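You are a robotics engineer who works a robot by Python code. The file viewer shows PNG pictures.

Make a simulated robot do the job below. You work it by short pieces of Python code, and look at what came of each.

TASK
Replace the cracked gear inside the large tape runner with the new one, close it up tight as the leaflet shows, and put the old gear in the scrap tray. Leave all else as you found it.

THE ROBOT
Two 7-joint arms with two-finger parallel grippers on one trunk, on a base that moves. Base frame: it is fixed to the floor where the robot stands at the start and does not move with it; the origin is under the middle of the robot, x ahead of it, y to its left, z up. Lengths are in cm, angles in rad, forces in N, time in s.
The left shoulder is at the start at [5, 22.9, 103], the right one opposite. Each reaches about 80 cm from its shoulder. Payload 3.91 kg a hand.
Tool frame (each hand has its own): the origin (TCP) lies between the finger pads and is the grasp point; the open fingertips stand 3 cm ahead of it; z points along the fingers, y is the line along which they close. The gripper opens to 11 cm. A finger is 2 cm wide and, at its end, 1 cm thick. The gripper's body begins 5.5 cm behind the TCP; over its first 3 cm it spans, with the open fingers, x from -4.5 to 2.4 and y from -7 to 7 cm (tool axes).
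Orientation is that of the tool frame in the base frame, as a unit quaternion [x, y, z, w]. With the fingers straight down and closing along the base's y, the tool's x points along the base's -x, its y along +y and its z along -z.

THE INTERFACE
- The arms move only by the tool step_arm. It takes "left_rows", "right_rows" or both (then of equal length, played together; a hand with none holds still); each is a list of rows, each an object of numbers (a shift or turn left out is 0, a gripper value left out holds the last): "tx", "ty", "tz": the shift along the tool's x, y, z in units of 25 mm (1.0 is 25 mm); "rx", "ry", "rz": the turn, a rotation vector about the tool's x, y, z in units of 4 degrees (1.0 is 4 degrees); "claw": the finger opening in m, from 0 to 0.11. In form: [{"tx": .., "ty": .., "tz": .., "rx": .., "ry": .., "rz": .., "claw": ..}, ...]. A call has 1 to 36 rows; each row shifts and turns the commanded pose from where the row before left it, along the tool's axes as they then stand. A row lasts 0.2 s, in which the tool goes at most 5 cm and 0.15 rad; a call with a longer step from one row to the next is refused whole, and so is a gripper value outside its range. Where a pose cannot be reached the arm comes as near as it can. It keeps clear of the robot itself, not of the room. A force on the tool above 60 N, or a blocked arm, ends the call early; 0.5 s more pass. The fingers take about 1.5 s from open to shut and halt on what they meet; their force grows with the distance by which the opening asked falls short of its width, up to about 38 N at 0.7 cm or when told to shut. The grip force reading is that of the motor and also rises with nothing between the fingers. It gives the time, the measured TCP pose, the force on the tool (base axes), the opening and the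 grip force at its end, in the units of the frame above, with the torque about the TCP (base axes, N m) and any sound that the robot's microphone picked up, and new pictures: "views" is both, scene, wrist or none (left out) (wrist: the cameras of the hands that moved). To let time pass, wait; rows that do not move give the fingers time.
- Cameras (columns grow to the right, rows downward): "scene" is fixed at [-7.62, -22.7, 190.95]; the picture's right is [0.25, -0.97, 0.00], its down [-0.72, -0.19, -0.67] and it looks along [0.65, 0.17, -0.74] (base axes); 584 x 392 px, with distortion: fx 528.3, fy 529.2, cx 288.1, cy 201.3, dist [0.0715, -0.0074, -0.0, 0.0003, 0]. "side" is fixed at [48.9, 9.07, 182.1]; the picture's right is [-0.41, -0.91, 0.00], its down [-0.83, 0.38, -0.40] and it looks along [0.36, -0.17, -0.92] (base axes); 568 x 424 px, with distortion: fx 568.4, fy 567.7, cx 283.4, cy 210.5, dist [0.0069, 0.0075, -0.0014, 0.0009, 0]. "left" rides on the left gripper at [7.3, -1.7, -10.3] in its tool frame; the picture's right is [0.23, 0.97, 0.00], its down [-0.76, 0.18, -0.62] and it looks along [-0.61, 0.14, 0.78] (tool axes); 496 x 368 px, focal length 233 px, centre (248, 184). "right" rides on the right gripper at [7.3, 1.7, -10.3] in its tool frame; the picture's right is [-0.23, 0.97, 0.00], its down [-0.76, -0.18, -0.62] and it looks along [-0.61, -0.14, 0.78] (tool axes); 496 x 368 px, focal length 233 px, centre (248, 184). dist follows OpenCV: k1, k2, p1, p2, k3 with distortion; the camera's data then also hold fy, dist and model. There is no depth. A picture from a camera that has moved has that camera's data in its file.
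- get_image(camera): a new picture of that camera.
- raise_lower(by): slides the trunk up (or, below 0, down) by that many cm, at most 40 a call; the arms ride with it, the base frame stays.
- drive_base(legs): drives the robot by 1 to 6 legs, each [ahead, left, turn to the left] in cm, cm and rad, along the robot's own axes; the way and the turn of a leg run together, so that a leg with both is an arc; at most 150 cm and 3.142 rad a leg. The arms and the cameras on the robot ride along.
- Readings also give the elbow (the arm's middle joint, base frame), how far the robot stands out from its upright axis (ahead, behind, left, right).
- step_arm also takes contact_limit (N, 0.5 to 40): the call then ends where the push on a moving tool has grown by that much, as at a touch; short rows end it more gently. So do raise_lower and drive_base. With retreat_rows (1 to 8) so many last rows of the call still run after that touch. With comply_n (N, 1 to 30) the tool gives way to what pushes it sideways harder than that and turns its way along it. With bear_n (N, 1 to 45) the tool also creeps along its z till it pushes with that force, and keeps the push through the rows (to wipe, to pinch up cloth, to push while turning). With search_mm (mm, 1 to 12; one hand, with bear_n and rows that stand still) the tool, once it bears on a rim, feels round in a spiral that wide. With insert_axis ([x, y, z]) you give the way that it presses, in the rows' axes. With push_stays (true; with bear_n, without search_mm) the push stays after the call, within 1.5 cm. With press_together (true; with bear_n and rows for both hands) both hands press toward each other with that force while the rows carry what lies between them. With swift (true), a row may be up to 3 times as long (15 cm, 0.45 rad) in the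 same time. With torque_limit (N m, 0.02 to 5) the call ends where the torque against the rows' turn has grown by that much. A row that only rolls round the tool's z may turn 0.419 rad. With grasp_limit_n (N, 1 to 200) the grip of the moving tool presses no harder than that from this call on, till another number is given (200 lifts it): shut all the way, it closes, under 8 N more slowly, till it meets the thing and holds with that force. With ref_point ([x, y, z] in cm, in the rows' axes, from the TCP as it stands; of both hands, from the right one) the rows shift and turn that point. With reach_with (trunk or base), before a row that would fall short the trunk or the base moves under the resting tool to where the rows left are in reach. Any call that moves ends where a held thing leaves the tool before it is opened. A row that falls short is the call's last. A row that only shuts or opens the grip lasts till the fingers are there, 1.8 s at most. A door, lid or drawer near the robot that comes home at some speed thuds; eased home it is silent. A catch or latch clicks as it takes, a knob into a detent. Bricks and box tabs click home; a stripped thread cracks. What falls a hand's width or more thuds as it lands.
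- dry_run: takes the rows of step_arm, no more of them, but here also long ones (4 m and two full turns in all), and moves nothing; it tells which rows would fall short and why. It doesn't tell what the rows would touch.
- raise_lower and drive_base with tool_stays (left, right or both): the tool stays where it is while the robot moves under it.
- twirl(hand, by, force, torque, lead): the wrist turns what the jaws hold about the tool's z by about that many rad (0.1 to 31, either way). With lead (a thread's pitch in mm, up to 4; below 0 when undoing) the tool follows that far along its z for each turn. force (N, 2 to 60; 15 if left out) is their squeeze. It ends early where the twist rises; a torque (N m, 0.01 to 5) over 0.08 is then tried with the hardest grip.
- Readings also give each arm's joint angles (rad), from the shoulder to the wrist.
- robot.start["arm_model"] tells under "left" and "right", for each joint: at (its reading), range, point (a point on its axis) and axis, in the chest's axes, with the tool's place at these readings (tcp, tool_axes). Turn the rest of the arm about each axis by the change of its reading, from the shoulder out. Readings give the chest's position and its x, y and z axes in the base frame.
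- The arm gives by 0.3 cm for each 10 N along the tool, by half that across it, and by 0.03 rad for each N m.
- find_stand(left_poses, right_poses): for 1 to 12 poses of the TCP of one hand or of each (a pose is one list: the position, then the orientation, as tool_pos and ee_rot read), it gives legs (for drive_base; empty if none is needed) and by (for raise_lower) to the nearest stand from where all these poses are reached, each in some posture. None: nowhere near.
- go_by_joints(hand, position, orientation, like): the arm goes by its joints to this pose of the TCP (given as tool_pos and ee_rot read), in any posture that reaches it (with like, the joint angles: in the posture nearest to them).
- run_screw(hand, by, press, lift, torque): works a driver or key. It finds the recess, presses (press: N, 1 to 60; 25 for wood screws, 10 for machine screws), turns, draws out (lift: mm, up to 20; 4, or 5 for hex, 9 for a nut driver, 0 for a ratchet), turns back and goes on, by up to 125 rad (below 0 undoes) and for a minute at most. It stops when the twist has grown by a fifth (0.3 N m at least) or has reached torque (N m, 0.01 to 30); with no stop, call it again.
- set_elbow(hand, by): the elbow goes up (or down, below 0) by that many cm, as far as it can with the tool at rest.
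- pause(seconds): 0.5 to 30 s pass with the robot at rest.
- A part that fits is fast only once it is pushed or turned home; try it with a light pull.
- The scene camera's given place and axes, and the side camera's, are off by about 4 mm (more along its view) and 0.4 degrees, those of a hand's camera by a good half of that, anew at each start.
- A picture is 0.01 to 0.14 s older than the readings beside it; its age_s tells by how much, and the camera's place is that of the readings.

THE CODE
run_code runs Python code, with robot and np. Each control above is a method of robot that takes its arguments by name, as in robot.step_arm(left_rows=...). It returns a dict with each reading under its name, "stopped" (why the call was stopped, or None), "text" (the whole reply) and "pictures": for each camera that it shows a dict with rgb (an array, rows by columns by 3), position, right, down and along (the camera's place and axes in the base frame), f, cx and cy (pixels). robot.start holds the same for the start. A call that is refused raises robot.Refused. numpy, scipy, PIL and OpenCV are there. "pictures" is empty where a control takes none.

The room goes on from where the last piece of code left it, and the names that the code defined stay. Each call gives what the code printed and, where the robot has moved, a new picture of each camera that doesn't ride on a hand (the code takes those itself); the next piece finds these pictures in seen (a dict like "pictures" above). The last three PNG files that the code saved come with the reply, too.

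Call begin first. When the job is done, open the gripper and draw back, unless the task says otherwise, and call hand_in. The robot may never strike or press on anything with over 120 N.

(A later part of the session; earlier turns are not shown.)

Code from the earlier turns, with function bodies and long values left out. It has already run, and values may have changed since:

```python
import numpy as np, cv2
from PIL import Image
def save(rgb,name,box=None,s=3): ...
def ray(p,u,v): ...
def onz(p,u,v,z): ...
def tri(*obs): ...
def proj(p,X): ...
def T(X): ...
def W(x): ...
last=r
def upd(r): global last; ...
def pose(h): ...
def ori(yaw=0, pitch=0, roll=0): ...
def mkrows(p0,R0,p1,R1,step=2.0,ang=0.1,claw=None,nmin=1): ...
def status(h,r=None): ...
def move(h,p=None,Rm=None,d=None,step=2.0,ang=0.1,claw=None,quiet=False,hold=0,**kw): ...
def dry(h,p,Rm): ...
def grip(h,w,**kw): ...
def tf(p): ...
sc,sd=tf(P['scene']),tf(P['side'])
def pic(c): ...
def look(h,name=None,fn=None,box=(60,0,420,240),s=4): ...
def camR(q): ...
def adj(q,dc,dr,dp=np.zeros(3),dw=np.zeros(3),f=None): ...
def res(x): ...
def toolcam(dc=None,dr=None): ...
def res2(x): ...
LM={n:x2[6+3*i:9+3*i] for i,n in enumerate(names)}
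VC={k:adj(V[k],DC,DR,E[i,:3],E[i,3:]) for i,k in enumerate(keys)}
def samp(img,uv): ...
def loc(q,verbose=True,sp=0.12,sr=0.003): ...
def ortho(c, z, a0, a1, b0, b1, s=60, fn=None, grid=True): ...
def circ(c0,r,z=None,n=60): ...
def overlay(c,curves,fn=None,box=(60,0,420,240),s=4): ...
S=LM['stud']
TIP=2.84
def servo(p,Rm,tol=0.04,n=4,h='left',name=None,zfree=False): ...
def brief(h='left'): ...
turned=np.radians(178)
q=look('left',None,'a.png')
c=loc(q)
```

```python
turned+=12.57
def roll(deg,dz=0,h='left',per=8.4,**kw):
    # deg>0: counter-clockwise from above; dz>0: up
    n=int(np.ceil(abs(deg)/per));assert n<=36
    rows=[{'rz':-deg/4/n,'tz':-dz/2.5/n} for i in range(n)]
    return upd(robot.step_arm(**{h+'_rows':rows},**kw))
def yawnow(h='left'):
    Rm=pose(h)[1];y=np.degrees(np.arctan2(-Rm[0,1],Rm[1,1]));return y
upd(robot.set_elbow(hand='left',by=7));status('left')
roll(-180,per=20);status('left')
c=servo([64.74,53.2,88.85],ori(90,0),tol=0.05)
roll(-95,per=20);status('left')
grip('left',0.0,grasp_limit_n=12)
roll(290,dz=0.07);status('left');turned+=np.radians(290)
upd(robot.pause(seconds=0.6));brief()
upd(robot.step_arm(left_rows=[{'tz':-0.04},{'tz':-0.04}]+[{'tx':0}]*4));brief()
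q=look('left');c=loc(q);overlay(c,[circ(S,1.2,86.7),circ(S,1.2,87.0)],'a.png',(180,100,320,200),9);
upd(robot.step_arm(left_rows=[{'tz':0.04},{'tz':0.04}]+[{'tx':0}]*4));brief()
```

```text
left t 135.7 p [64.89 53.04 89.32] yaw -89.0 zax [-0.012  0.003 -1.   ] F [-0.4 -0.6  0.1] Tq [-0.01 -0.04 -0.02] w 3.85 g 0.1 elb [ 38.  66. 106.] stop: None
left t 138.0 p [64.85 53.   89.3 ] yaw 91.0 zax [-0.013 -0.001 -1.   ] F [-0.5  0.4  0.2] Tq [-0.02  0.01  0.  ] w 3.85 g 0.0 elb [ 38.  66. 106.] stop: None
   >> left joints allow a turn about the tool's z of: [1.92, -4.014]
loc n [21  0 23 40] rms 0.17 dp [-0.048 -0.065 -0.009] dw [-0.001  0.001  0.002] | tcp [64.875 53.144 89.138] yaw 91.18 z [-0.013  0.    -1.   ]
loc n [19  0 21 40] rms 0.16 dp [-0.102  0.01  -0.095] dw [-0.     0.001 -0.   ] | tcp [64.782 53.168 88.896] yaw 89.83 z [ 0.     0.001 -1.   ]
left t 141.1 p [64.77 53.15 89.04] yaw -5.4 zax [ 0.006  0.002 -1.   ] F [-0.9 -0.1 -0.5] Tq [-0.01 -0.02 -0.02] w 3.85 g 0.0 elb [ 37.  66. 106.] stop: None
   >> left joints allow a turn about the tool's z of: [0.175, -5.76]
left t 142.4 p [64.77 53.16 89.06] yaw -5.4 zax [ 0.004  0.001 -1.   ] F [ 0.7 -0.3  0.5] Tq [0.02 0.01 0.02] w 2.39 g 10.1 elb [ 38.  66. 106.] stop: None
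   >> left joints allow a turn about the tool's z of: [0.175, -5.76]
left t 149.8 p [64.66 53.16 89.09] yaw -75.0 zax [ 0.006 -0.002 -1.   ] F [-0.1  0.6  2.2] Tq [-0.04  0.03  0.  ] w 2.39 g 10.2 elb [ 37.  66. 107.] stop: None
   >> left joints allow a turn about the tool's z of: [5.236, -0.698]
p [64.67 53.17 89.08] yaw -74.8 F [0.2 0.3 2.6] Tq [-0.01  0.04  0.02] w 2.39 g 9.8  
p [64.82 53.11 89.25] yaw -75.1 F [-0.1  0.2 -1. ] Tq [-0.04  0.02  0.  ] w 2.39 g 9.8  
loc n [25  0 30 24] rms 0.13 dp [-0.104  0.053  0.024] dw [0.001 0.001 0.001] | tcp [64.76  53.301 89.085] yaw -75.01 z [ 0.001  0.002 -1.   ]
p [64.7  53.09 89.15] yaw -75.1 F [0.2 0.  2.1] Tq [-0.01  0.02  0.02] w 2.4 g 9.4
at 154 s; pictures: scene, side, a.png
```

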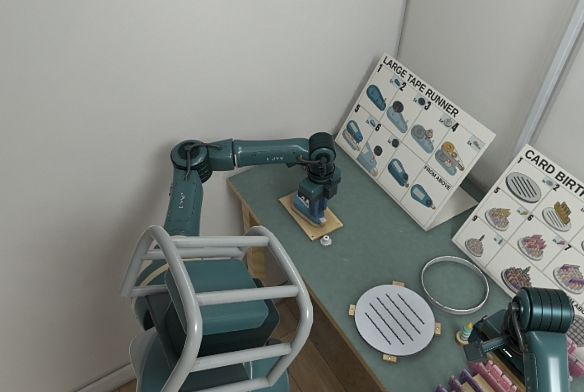

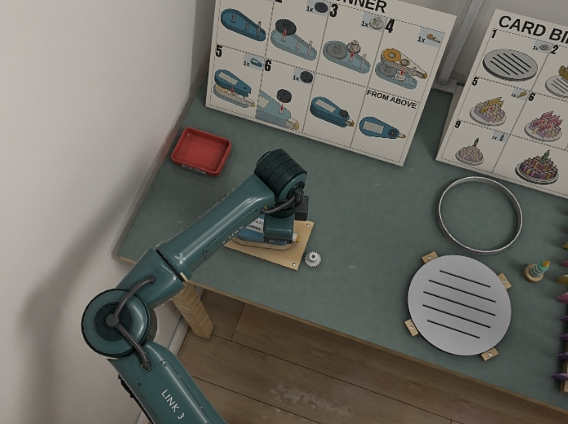

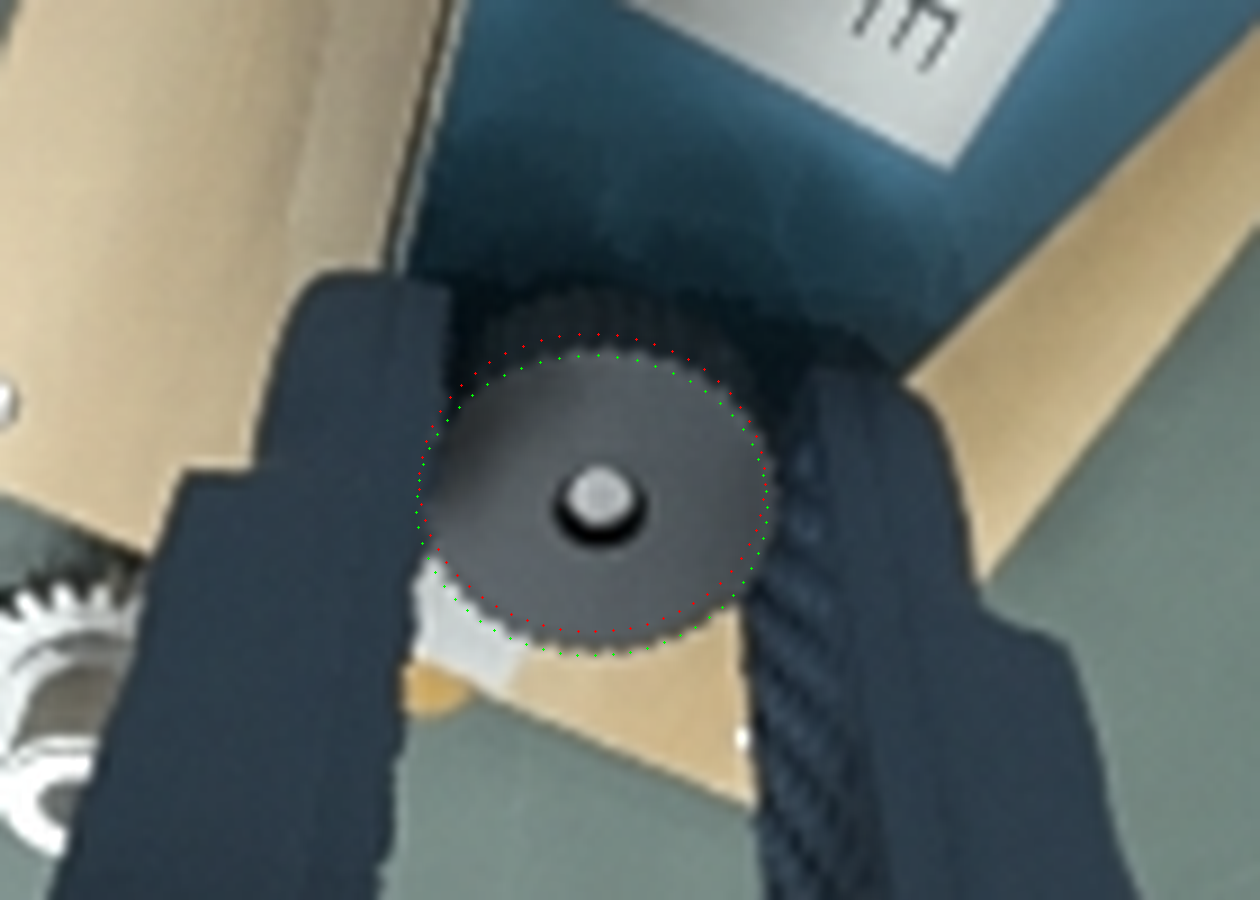

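```python
def dz(d,h='left',n=None,hold=4,**kw):
    n=n or int(np.ceil(abs(d)/0.1))
    r=upd(robot.step_arm(**{h+'_rows':[{'tz':-d/2.5/n}]*n+[{'tx':0}]*hold},**kw));brief(h);return r
q0=look('left');c0=loc(q0)
dz(0.2);dz(0.1);dz(0.1)
q=look('left');c=loc(q)
lab=np.array([LM[k] for k in('lNR','lFR','lFL','lNL')])
i0=overlay(c0,[lab,circ(S,1.2,87.0)],None,(160,0,360,200),4);i1=overlay(c,[lab,circ(S,1.2,87.0)],None,(160,0,360,200),4)
Image.fromarray(np.hstack([i0,i1])).save('a.png')
dz(-0.3)
```

```text
loc n [25  0 30 24] rms 0.15 dp [0.1   0.046 0.01 ] dw [0.001 0.    0.001] | tcp [64.753 53.293 89.005] yaw -75.03 z [ 0.004  0.001 -1.   ]
p [64.68 53.   89.1 ] yaw -75.1 F [ 0.1  0.2 -1.1] Tq [-0.01  0.   -0.02] w 2.4 g 9.7  
p [64.76 53.11 89.38] yaw -75.1 F [-0.1  0.2 -1.2] Tq [-0.01  0.01  0.  ] w 2.4 g 9.6  
p [64.72 53.19 89.32] yaw -75.1 F [-0.4  0.1 -1.2] Tq [-0.03  0.04 -0.04] w 2.4 g 9.5  
loc n [25  0 30 23] rms 0.12 dp [-0.016  0.217 -0.061] dw [0.003 0.001 0.001] | tcp [64.751 53.295 89.251] yaw -75.01 z [ 0.002  0.002 -1.   ]
p [64.75 53.08 88.98] yaw -75.1 F [ 0.5 -0.3 -0.2] Tq [-0.01  0.   -0.06] w 2.4 g 9.5
at 160 s; pictures: scene, side, a.png
```

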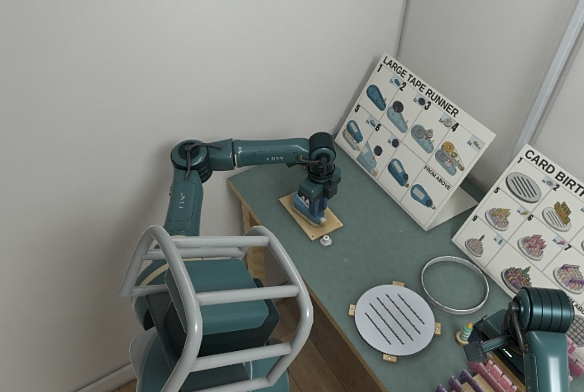

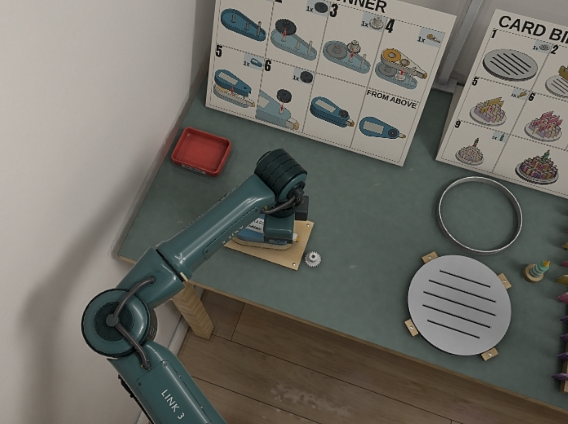

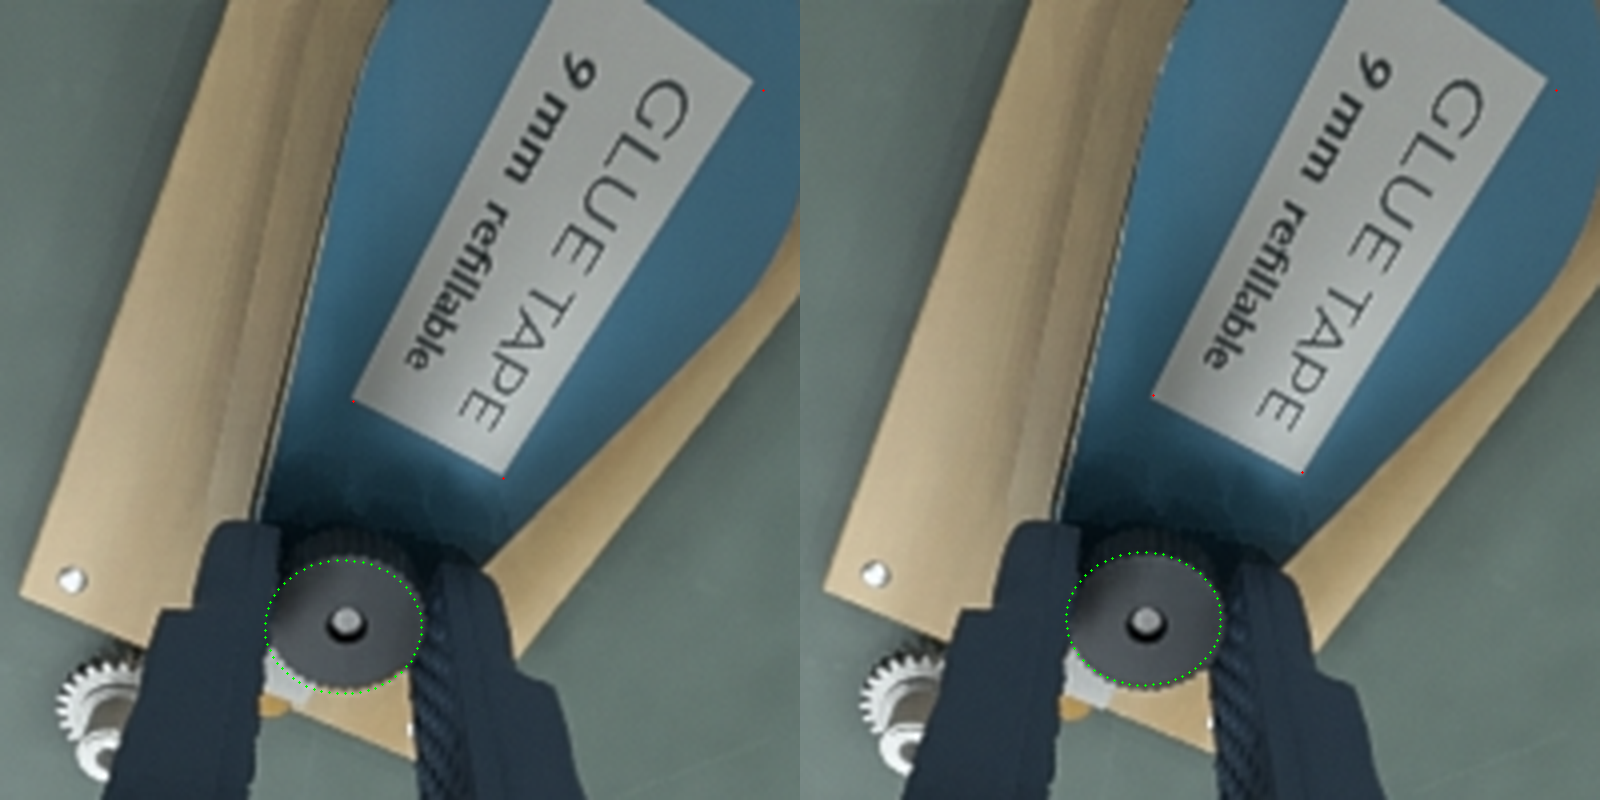

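```python
dz(-0.1)
def meanF(h='left',s=1.5):
    upd(robot.pause(seconds=s));return T(last[h+'_mean force'])
tiles=[]
def unstroke():
    global turned
    upd(robot.step_arm(left_rows=[{'claw':0.033}]))
    roll(-290,per=20)
    q=look('left');c=loc(q,False)
    zt=85.63+turned/(2*np.pi)*0.085+0.2+TIP
    e=np.array([64.74,53.2,zt])-c['tp']
    upd(robot.step_arm(left_rows=mkrows(c['tp'],c['tR'],c['tp']+e*[0.7,0.7,1],ori(-5,0),0.5,0.05)))
    upd(robot.step_arm(left_rows=[{'claw':0.0}],grasp_limit_n=12))
    roll(290,dz=0.08);turned+=np.radians(290)
    F0=meanF(s=0.7)
    upd(robot.step_arm(left_rows=[{'tz':-0.04}]*3))
    F=meanF();q=pic('left');c=loc(q,False)
    print('turns %.2f'%(turned/2/np.pi),'e',e,'F0',F0,'F',F,'tcp',c['tp'],'w',last['left_width'])
    tiles.append(overlay(c,[circ(S,1.2,87.0)],None,(210,115,290,185),4))
    if F[2]>-0.6: return True
    upd(robot.step_arm(left_rows=[{'tz':0.04}]*3));return False
for i in range(4):
    free=unstroke()
    if free: break
Image.fromarray(np.hstack(tiles)).save('a.png');print(free);status('left')
```

```text
p [64.76 53.07 88.93] yaw -75.1 F [ 0.7 -0.4  1.3] Tq [ 0.    0.   -0.04] w 2.4 g 9.0  
turns 4.11 e [ 0.044 -0.068 -0.006] F0 [ 0.342  0.12  -0.14 ] F [ 0.088  0.14  -0.19 ] tcp [64.742 53.287 89.115] w 2.43
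True
left t 177.1 p [64.58 53.04 89.35] yaw -74.7 zax [ 0.001  0.002 -1.   ] F [-0.1  0.3 -0.4] Tq [0.03 0.03 0.  ] w 2.43 g 9.9 elb [ 37.  66. 106.] stop: None
at 177 s; pictures: scene, side, a.png
```

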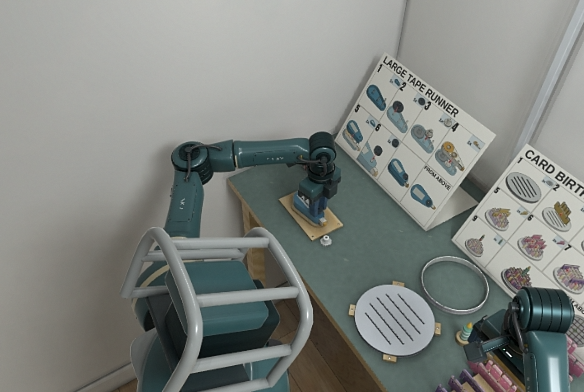

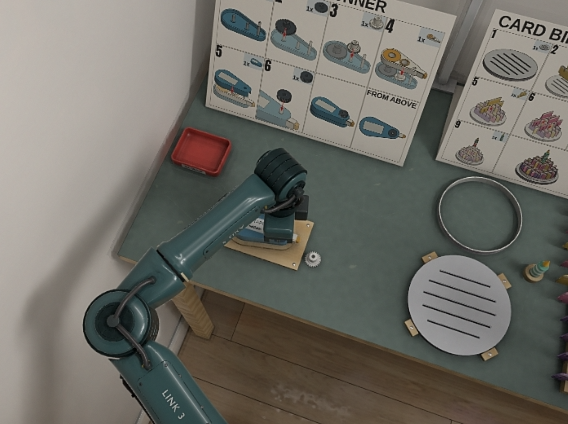

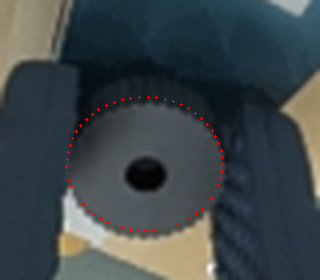

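```python
dz(0.4);print(meanF())
dz(0.6);print(meanF())
if last['left_mean force'][2]>-0.6:
    dz(2.0,n=5)
    roll(-195,per=10);status('left')
q=look('left','nutup');c=loc(q);overlay(c,[lab,circ(S,0.25)],'a.png');
```

```text
p [64.67 53.03 89.82] yaw -74.7 F [0.2 0.1 0.4] Tq [ 0.02 -0.01  0.  ] w 2.43 g 10.3  
[-0.041  0.086 -0.03 ]
p [64.61 53.17 90.41] yaw -74.7 F [ 0.  -0.2  0.2] Tq [ 0.03 -0.02  0.  ] w 2.43 g 9.7  
[ 0.085 -0.016 -0.01 ]
p [64.76 53.08 92.35] yaw -74.7 F [ 0.2 -0.  -0.2] Tq [ 0.01  0.02 -0.02] w 2.43 g 10.2  
left t 190.5 p [64.75 53.17 92.27] yaw 90.0 zax [-0.001  0.007 -1.   ] F [-0.3  0.1 -0.4] Tq [ 0.01  0.02 -0.01] w 2.43 g 10.3 elb [ 38.  66. 107.] stop: None
   >> left joints allow a turn about the tool's z of: [1.92, -4.014]
loc n [19  8 40 40] rms 0.15 dp [ 0.07   0.042 -0.181] dw [-0.001 -0.001  0.002] | tcp [64.804 53.209 92.13 ] yaw 90.18 z [ 0.001  0.005 -1.   ]
at 191 s; pictures: scene, side, a.png
```

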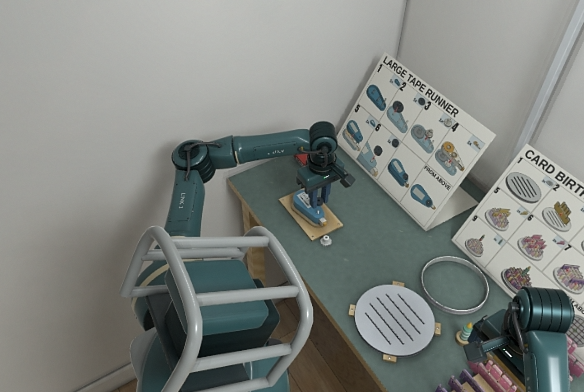

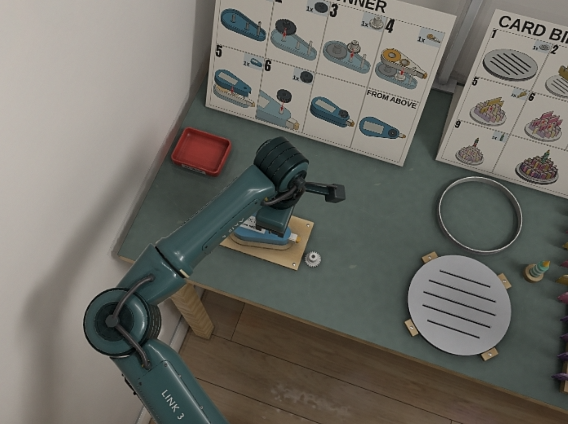

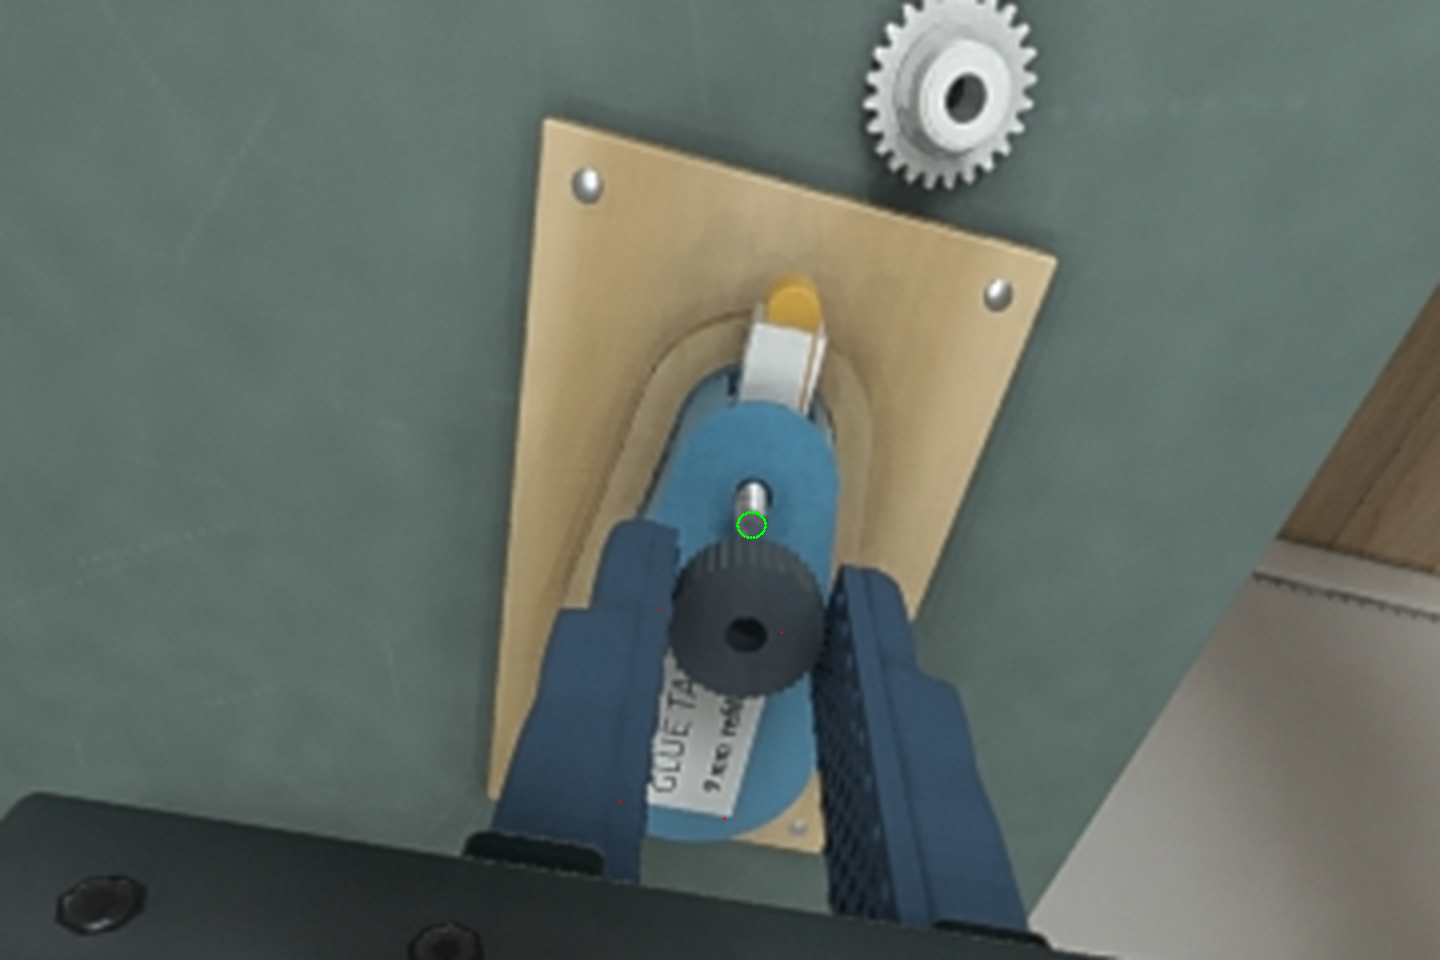

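```python
for n,(u,v) in dict(tab1=(425,257),tab2=(406,324),discL=(409,300),ringL=(438,205),trayR1=(232,140),trayR2=(216,176),trayL=(171,160),trayL2=(187,127),plate=(297.5,270),plate1=(230,196)).items(): print(n,onz(sd,u,v,82.2))
tc=toolcam()
o,d=ray(tc,746/4+60,634/4);print('nut hole ray at x=0:',o+d*(0-o[0])/d[0])
NUTP=np.array([63.,38.,0])
move('left',[63,38,92],ori(90,0),quiet=True)
move('left',[63,38,85.9],ori(90,0),step=1.0)
move('left',[63,38,84.9],ori(90,0),step=0.08,contact_limit=2.5)
print(meanF(s=0.6))
grip('left',0.034)
q=look('left','nutdown','a.png');NUTPOSE=pose('left');print(NUTPOSE[0])
move('left',d=[0,0,7],step=1.5)
```

```text
tab1 [69.779 27.006 82.2  ]
tab2 [56.514 27.195 82.2  ]
discL [60.894 27.771 82.2  ]
ringL [80.896 27.169 82.2  ]
trayR1 [81.202 69.81  82.2  ]
trayR2 [72.546 69.793 82.2  ]
trayL [72.881 79.598 82.2  ]
trayL2 [80.999 79.618 82.2  ]
plate [59.581 48.43  82.2  ]
plate1 [69.416 65.599 82.2  ]
nut hole ray at x=0: [ 0.    -0.021  1.784]
left t 194.9 p [63.15 38.2  85.83] yaw 90.2 zax [-0.006  0.002 -1.   ] F [ 0.6 -0.7  0.7] Tq [0.   0.   0.04] w 2.43 g 9.4 elb [ 44.  61. 105.] stop: None
   >> left joints allow a turn about the tool's z of: [2.269, -3.665]
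left t 198.1 p [62.9  37.93 85.02] yaw 89.8 zax [ 0.001 -0.003 -1.   ] F [-0.1  0.3  1.3] Tq [ 0.01 -0.01 -0.04] w 2.43 g 10.1 elb [ 44.  61. 105.] stop: stopped in row 13 (left hand): the force on the tool changed by as much as was asked; the commanded pose now lies on the row's line, as far along as the tool got
   >> left joints allow a turn about the tool's z of: [2.269, -3.665]
   >> stopped in row 13 (left hand): the force on the tool changed by as much as was asked; the commanded pose now lies on the row's line, as far along as the tool got
[ 0.131 -0.498 -0.02 ]
left t 199.2 p [62.89 37.93 85.02] yaw 89.8 zax [ 0.001 -0.003 -1.   ] F [0.4 0.1 0.1] Tq [ 0.03  0.01 -0.02] w 3.44 g 0.1 elb [ 44.  61. 105.] stop: None
   >> left joints allow a turn about the tool's z of: [2.269, -3.665]
[62.892 37.934 85.02 ]
left t 201.7 p [63.01 38.01 91.95] yaw 89.8 zax [ 0.001 -0.003 -1.   ] F [ 0.7 -0.4 -0.5] Tq [ 0.02 -0.04  0.  ] w 3.44 g 0.1 elb [ 44.  61. 107.] stop: None
   >> left joints allow a turn about the tool's z of: [2.269, -3.665]
at 202 s; pictures: scene, side, a.png
```

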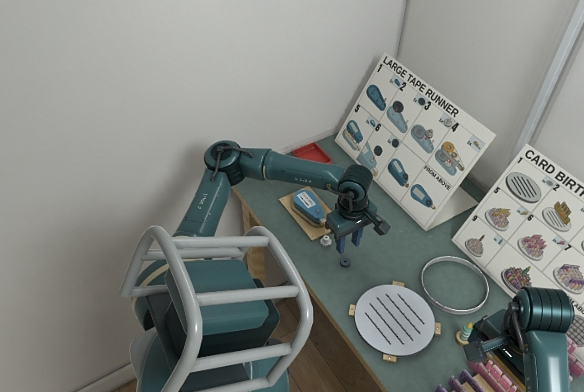

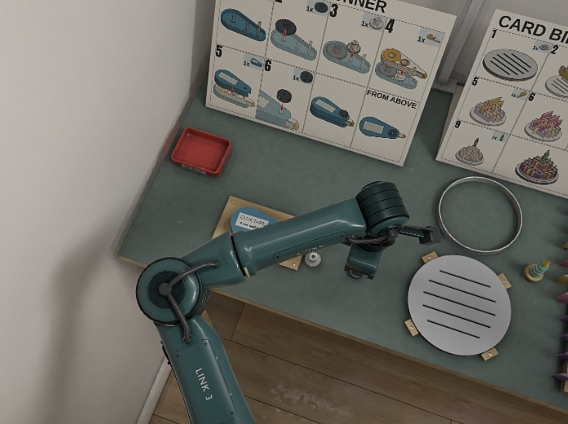

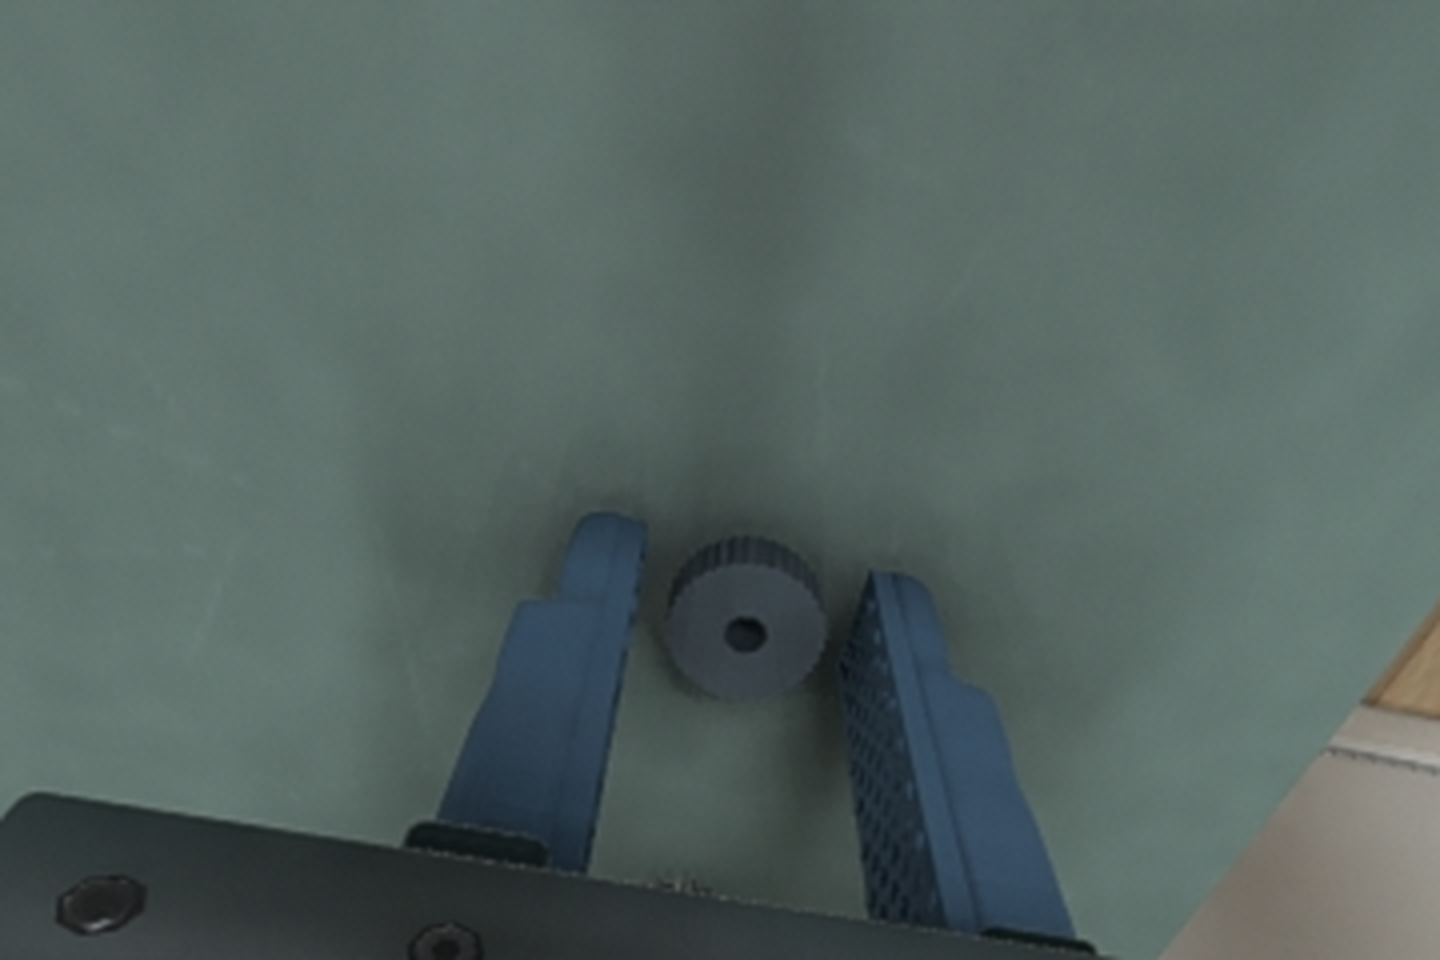

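```python
move('left',[64.74,59.3,92],ori(90,0),claw=0.072,quiet=True)
c=servo([64.74,59.3,91],ori(90,0),tol=0.08,name='cov_above')
ortho(c,85.63,60,70,49,65,70,'a.png')
move('left',d=[0,0,-4.05],step=0.5,contact_limit=4)
q=look('left','cov_pre','b.png');c=loc(q)
```

```text
loc n [35 33 20  0] rms 0.15 dp [-0.006 -0.053 -0.082] dw [-0.001 -0.001  0.001] | tcp [64.744 59.174 91.973] yaw 89.85 z [ 0.003 -0.004 -1.   ]
loc n [35 30 19  0] rms 0.14 dp [-0.054 -0.016 -0.003] dw [-0.    -0.     0.002] | tcp [64.711 59.254 90.975] yaw 89.83 z [-0.004  0.    -1.   ]
left t 208.5 p [64.65 59.43 86.92] yaw 89.7 zax [-0.006  0.002 -1.   ] F [-0.2  0.1  0.1] Tq [-0.04  0.02 -0.04] w 7.26 g 0.0 elb [ 35.  67. 104.] stop: None
   >> left joints allow a turn about the tool's z of: [1.745, -4.189]
loc n [25 23 15  0] rms 0.16 dp [ 0.019  0.026 -0.007] dw [ 0.    -0.002  0.001] | tcp [64.755 59.357 86.958] yaw 89.82 z [-0.004  0.001 -1.   ]
at 209 s; pictures: scene, side, a.png, b.png
```

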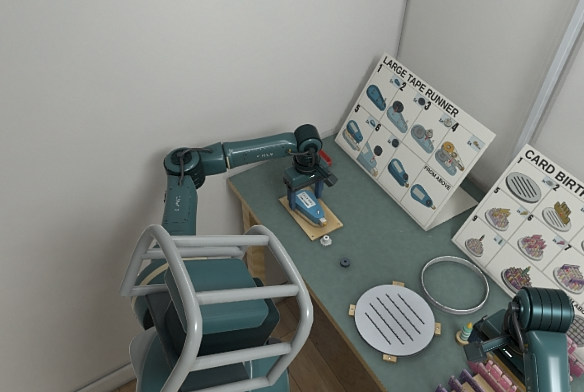

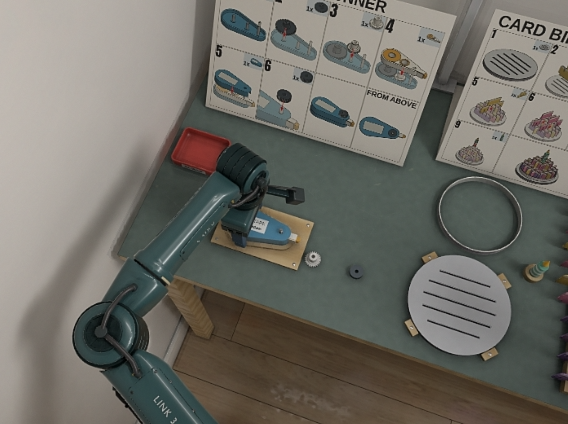

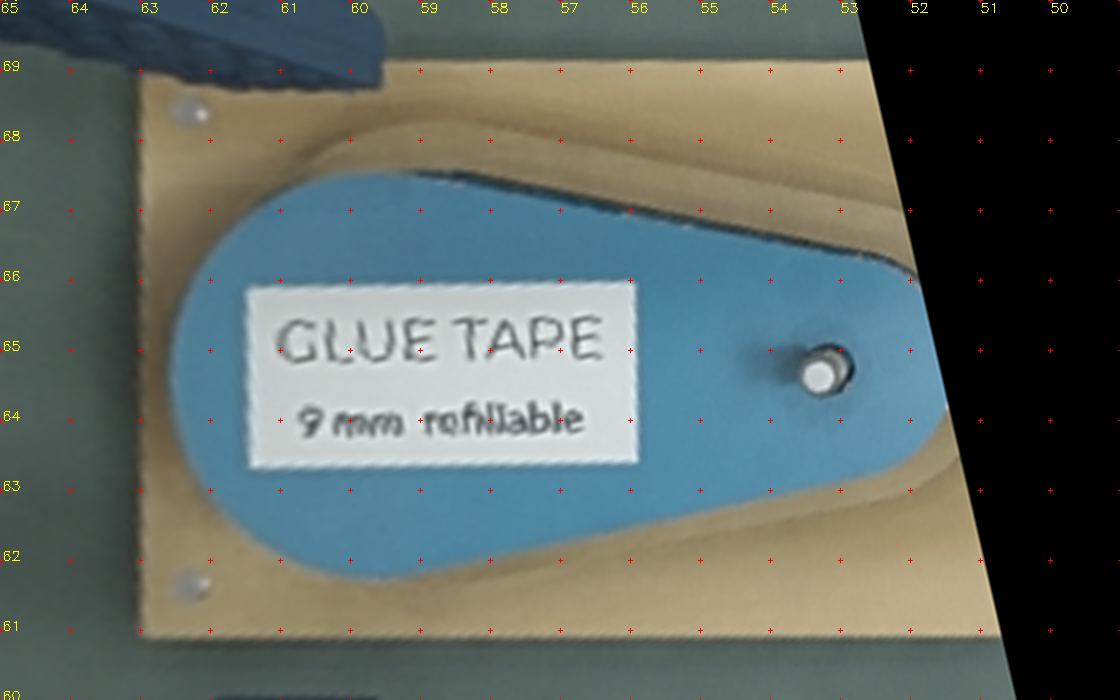

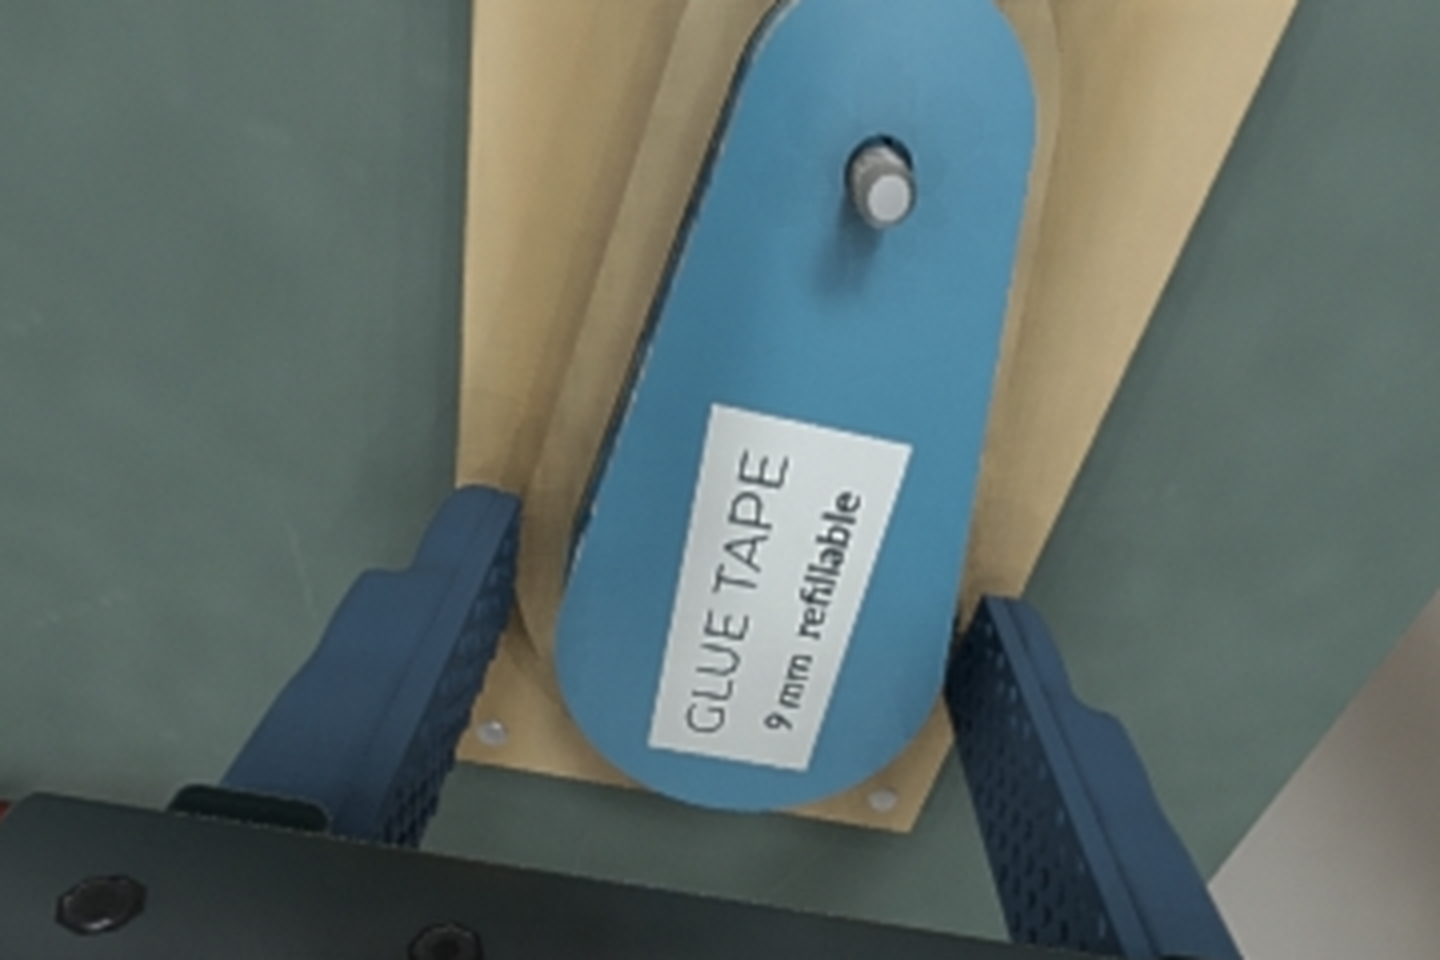

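```python
grip('left',0.0,grasp_limit_n=15)
q=look('left','cov_grip','a.png');c=loc(q);VC['cov_grip']=c;print(meanF())
dz(0.2);dz(0.2);print(meanF())
q=look('left','cov_l1','b.png');c=loc(q)
```

```text
left t 210.1 p [64.67 59.43 86.95] yaw 89.7 zax [-0.006  0.002 -1.   ] F [ 0.3 -0.  -0.7] Tq [-0.04 -0.01  0.03] w 5.88 g 13.4 elb [ 35.  67. 104.] stop: None
   >> left joints allow a turn about the tool's z of: [1.745, -4.189]
loc n [22 19 19  0] rms 0.16 dp [ 0.027  0.023 -0.002] dw [ 0.    -0.001  0.001] | tcp [64.763 59.352 86.961] yaw 89.82 z [-0.004  0.001 -1.   ]
[ 0.117 -0.137 -0.06 ]
p [64.67 59.45 87.15] yaw 89.7 F [ 0.2  0.  -0.3] Tq [-0.04 -0.04  0.  ] w 5.88 g 13.7  
p [64.57 59.34 87.35] yaw 89.7 F [ 0.   0.  -0.3] Tq [ 0.02 -0.02 -0.02] w 5.88 g 13.4  
[ 0.282 -0.048 -0.17 ]
loc n [22 14 19  0] rms 0.16 dp [-0.025  0.026  0.077] dw [ 0.    -0.     0.001] | tcp [64.759 59.348 87.318] yaw 89.84 z [-0.004  0.002 -1.   ]
at 217 s; pictures: scene, side, a.png, b.png
```

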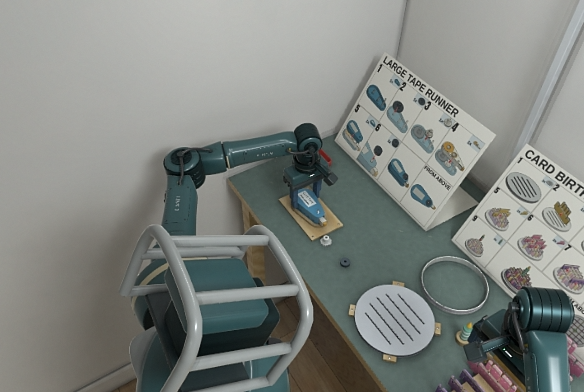

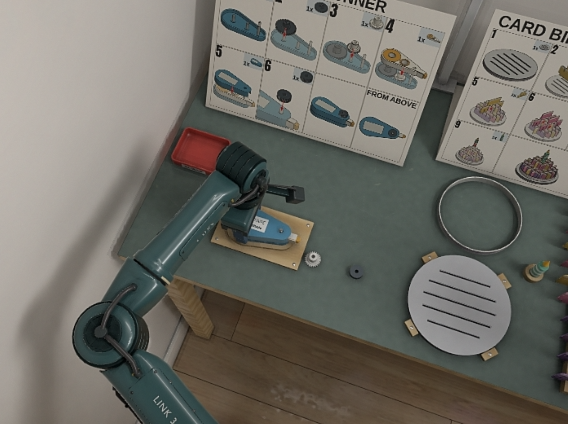

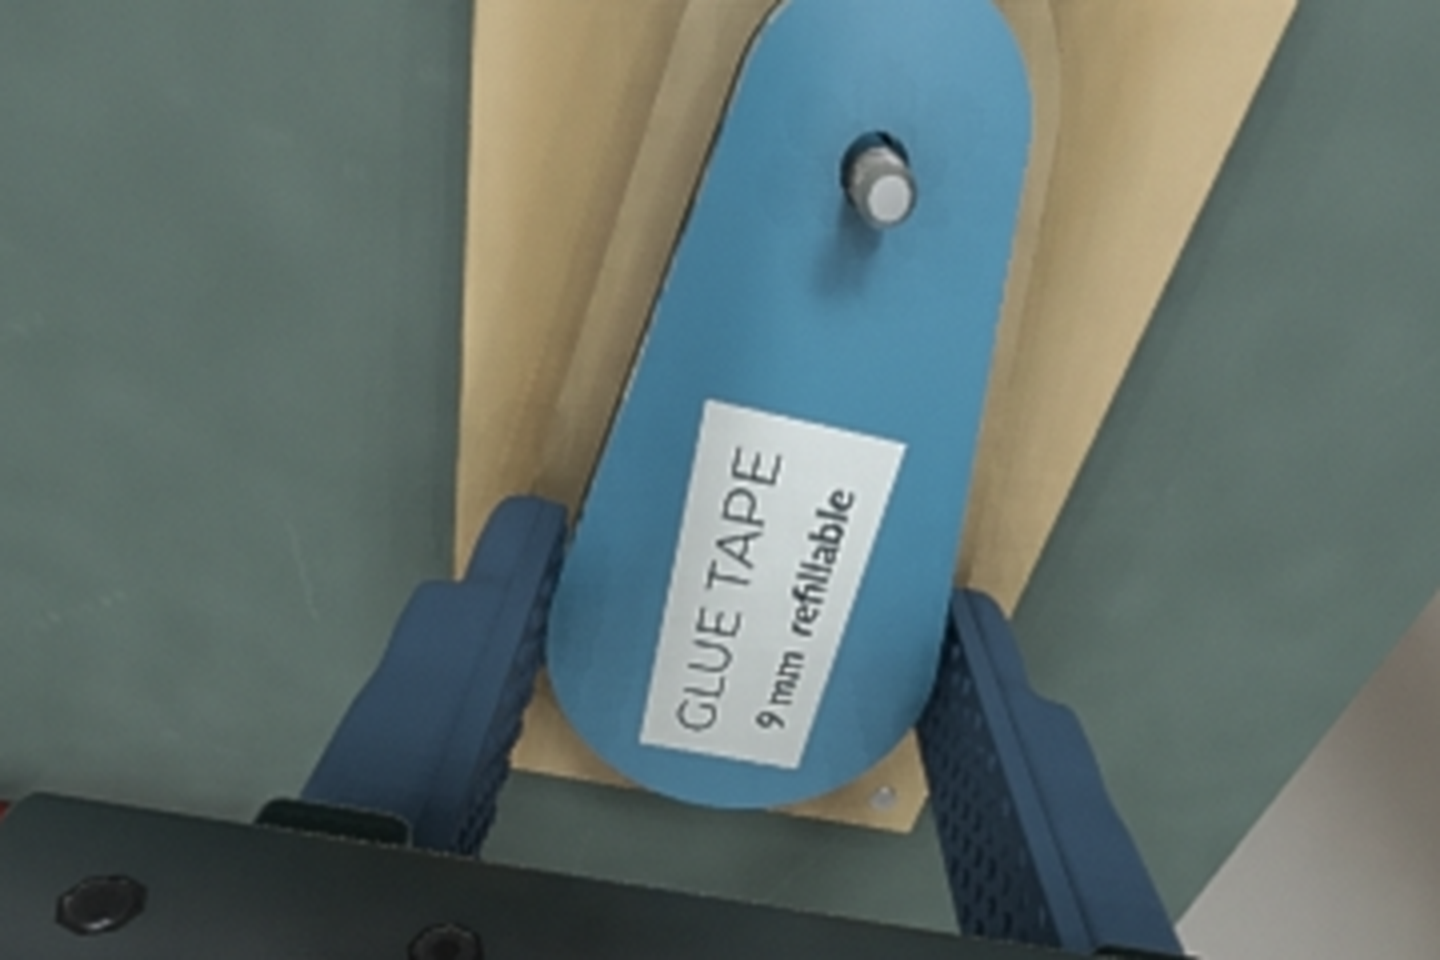

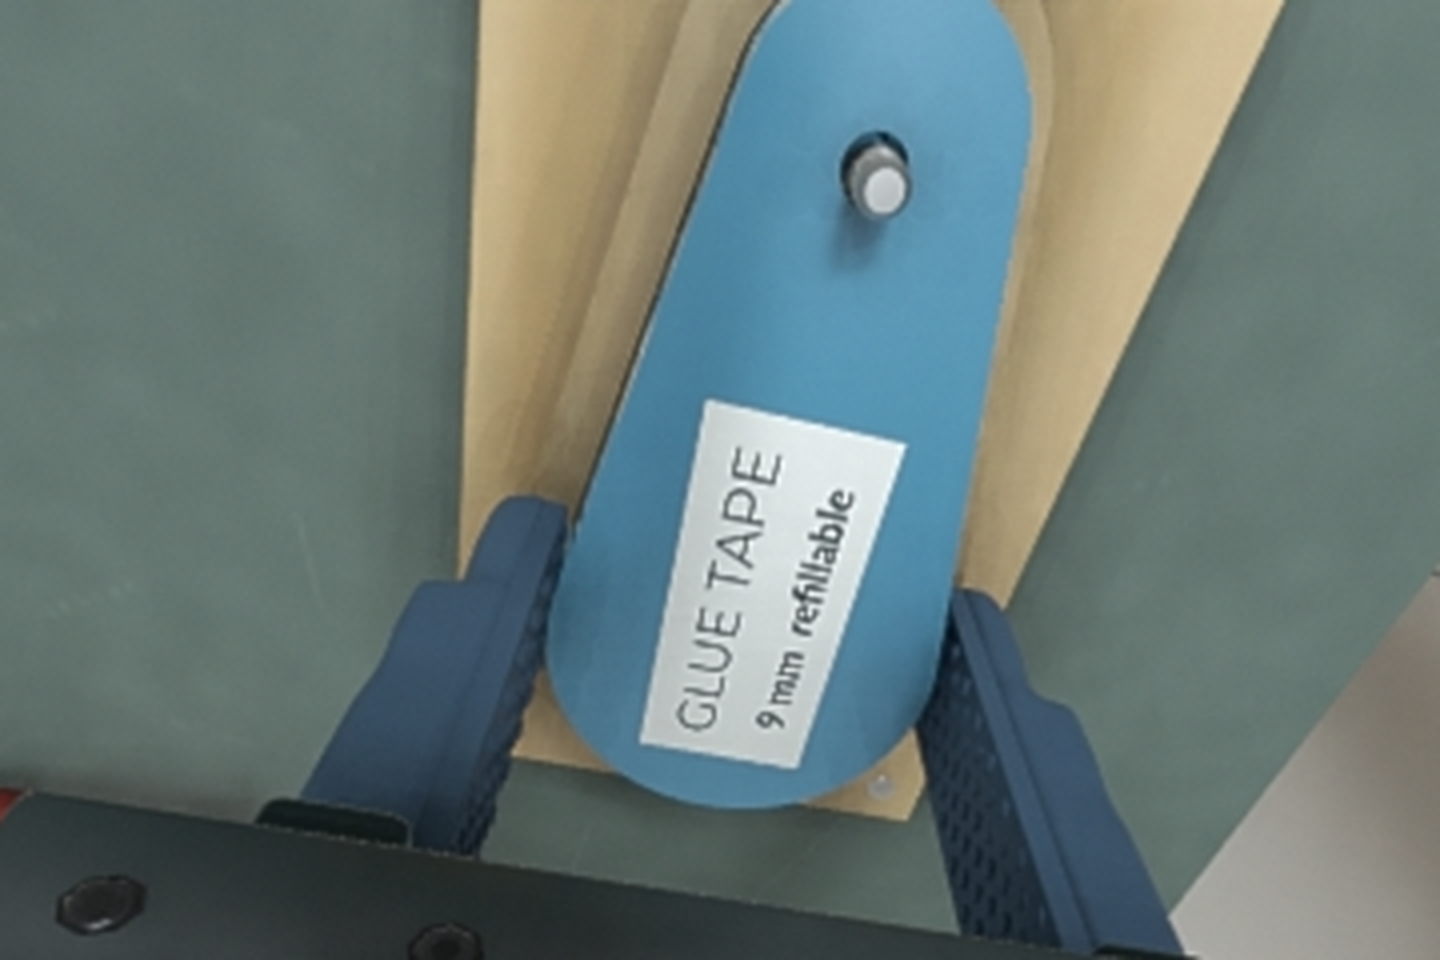

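```python
dz(0.6,contact_limit=3);q=look('left','cov_l2');VC['cov_l2']=loc(q)
dz(0.6,contact_limit=3);q=look('left','cov_l3','a.png');VC['cov_l3']=loc(q)
dz(1.0,contact_limit=3);print(meanF())
dz(2.4,n=6);q=look('left','cov_l4','b.png');VC['cov_l4']=loc(q)
```

```text
p [64.76 59.37 88.04] yaw 89.7 F [-0.2  0.1 -0.3] Tq [-0.02 -0.01  0.02] w 5.88 g 13.7  
loc n [22  8 19  0] rms 0.15 dp [-0.003 -0.016 -0.037] dw [-0.    -0.     0.001] | tcp [64.743 59.388 87.883] yaw 89.82 z [-0.006  0.    -1.   ]
p [64.59 59.29 88.62] yaw 89.7 F [0.1 0.  0. ] Tq [ 0.01 -0.    0.01] w 5.88 g 14.0  
loc n [23  5 19  0] rms 0.15 dp [-0.07  -0.018 -0.023] dw [-0.     0.     0.001] | tcp [64.695 59.288 88.503] yaw 89.83 z [-0.006  0.002 -1.   ]
p [64.84 59.39 89.52] yaw 89.7 F [ 0.1  0.1 -0.2] Tq [ 0.03  0.03 -0.03] w 5.88 g 13.7  
[ 0.226 -0.033 -0.28 ]
p [64.7  59.41 91.87] yaw 89.7 F [-0.3 -0.2 -0. ] Tq [-0.   -0.01 -0.02] w 5.88 g 13.6  
loc n [15  0 21  0] rms 0.15 dp [-0.07  -0.    -0.029] dw [-0.     0.001  0.002] | tcp [64.728 59.384 91.806] yaw 89.75 z [-0.006  0.001 -1.   ]
at 229 s; pictures: scene, side, a.png, b.png
```

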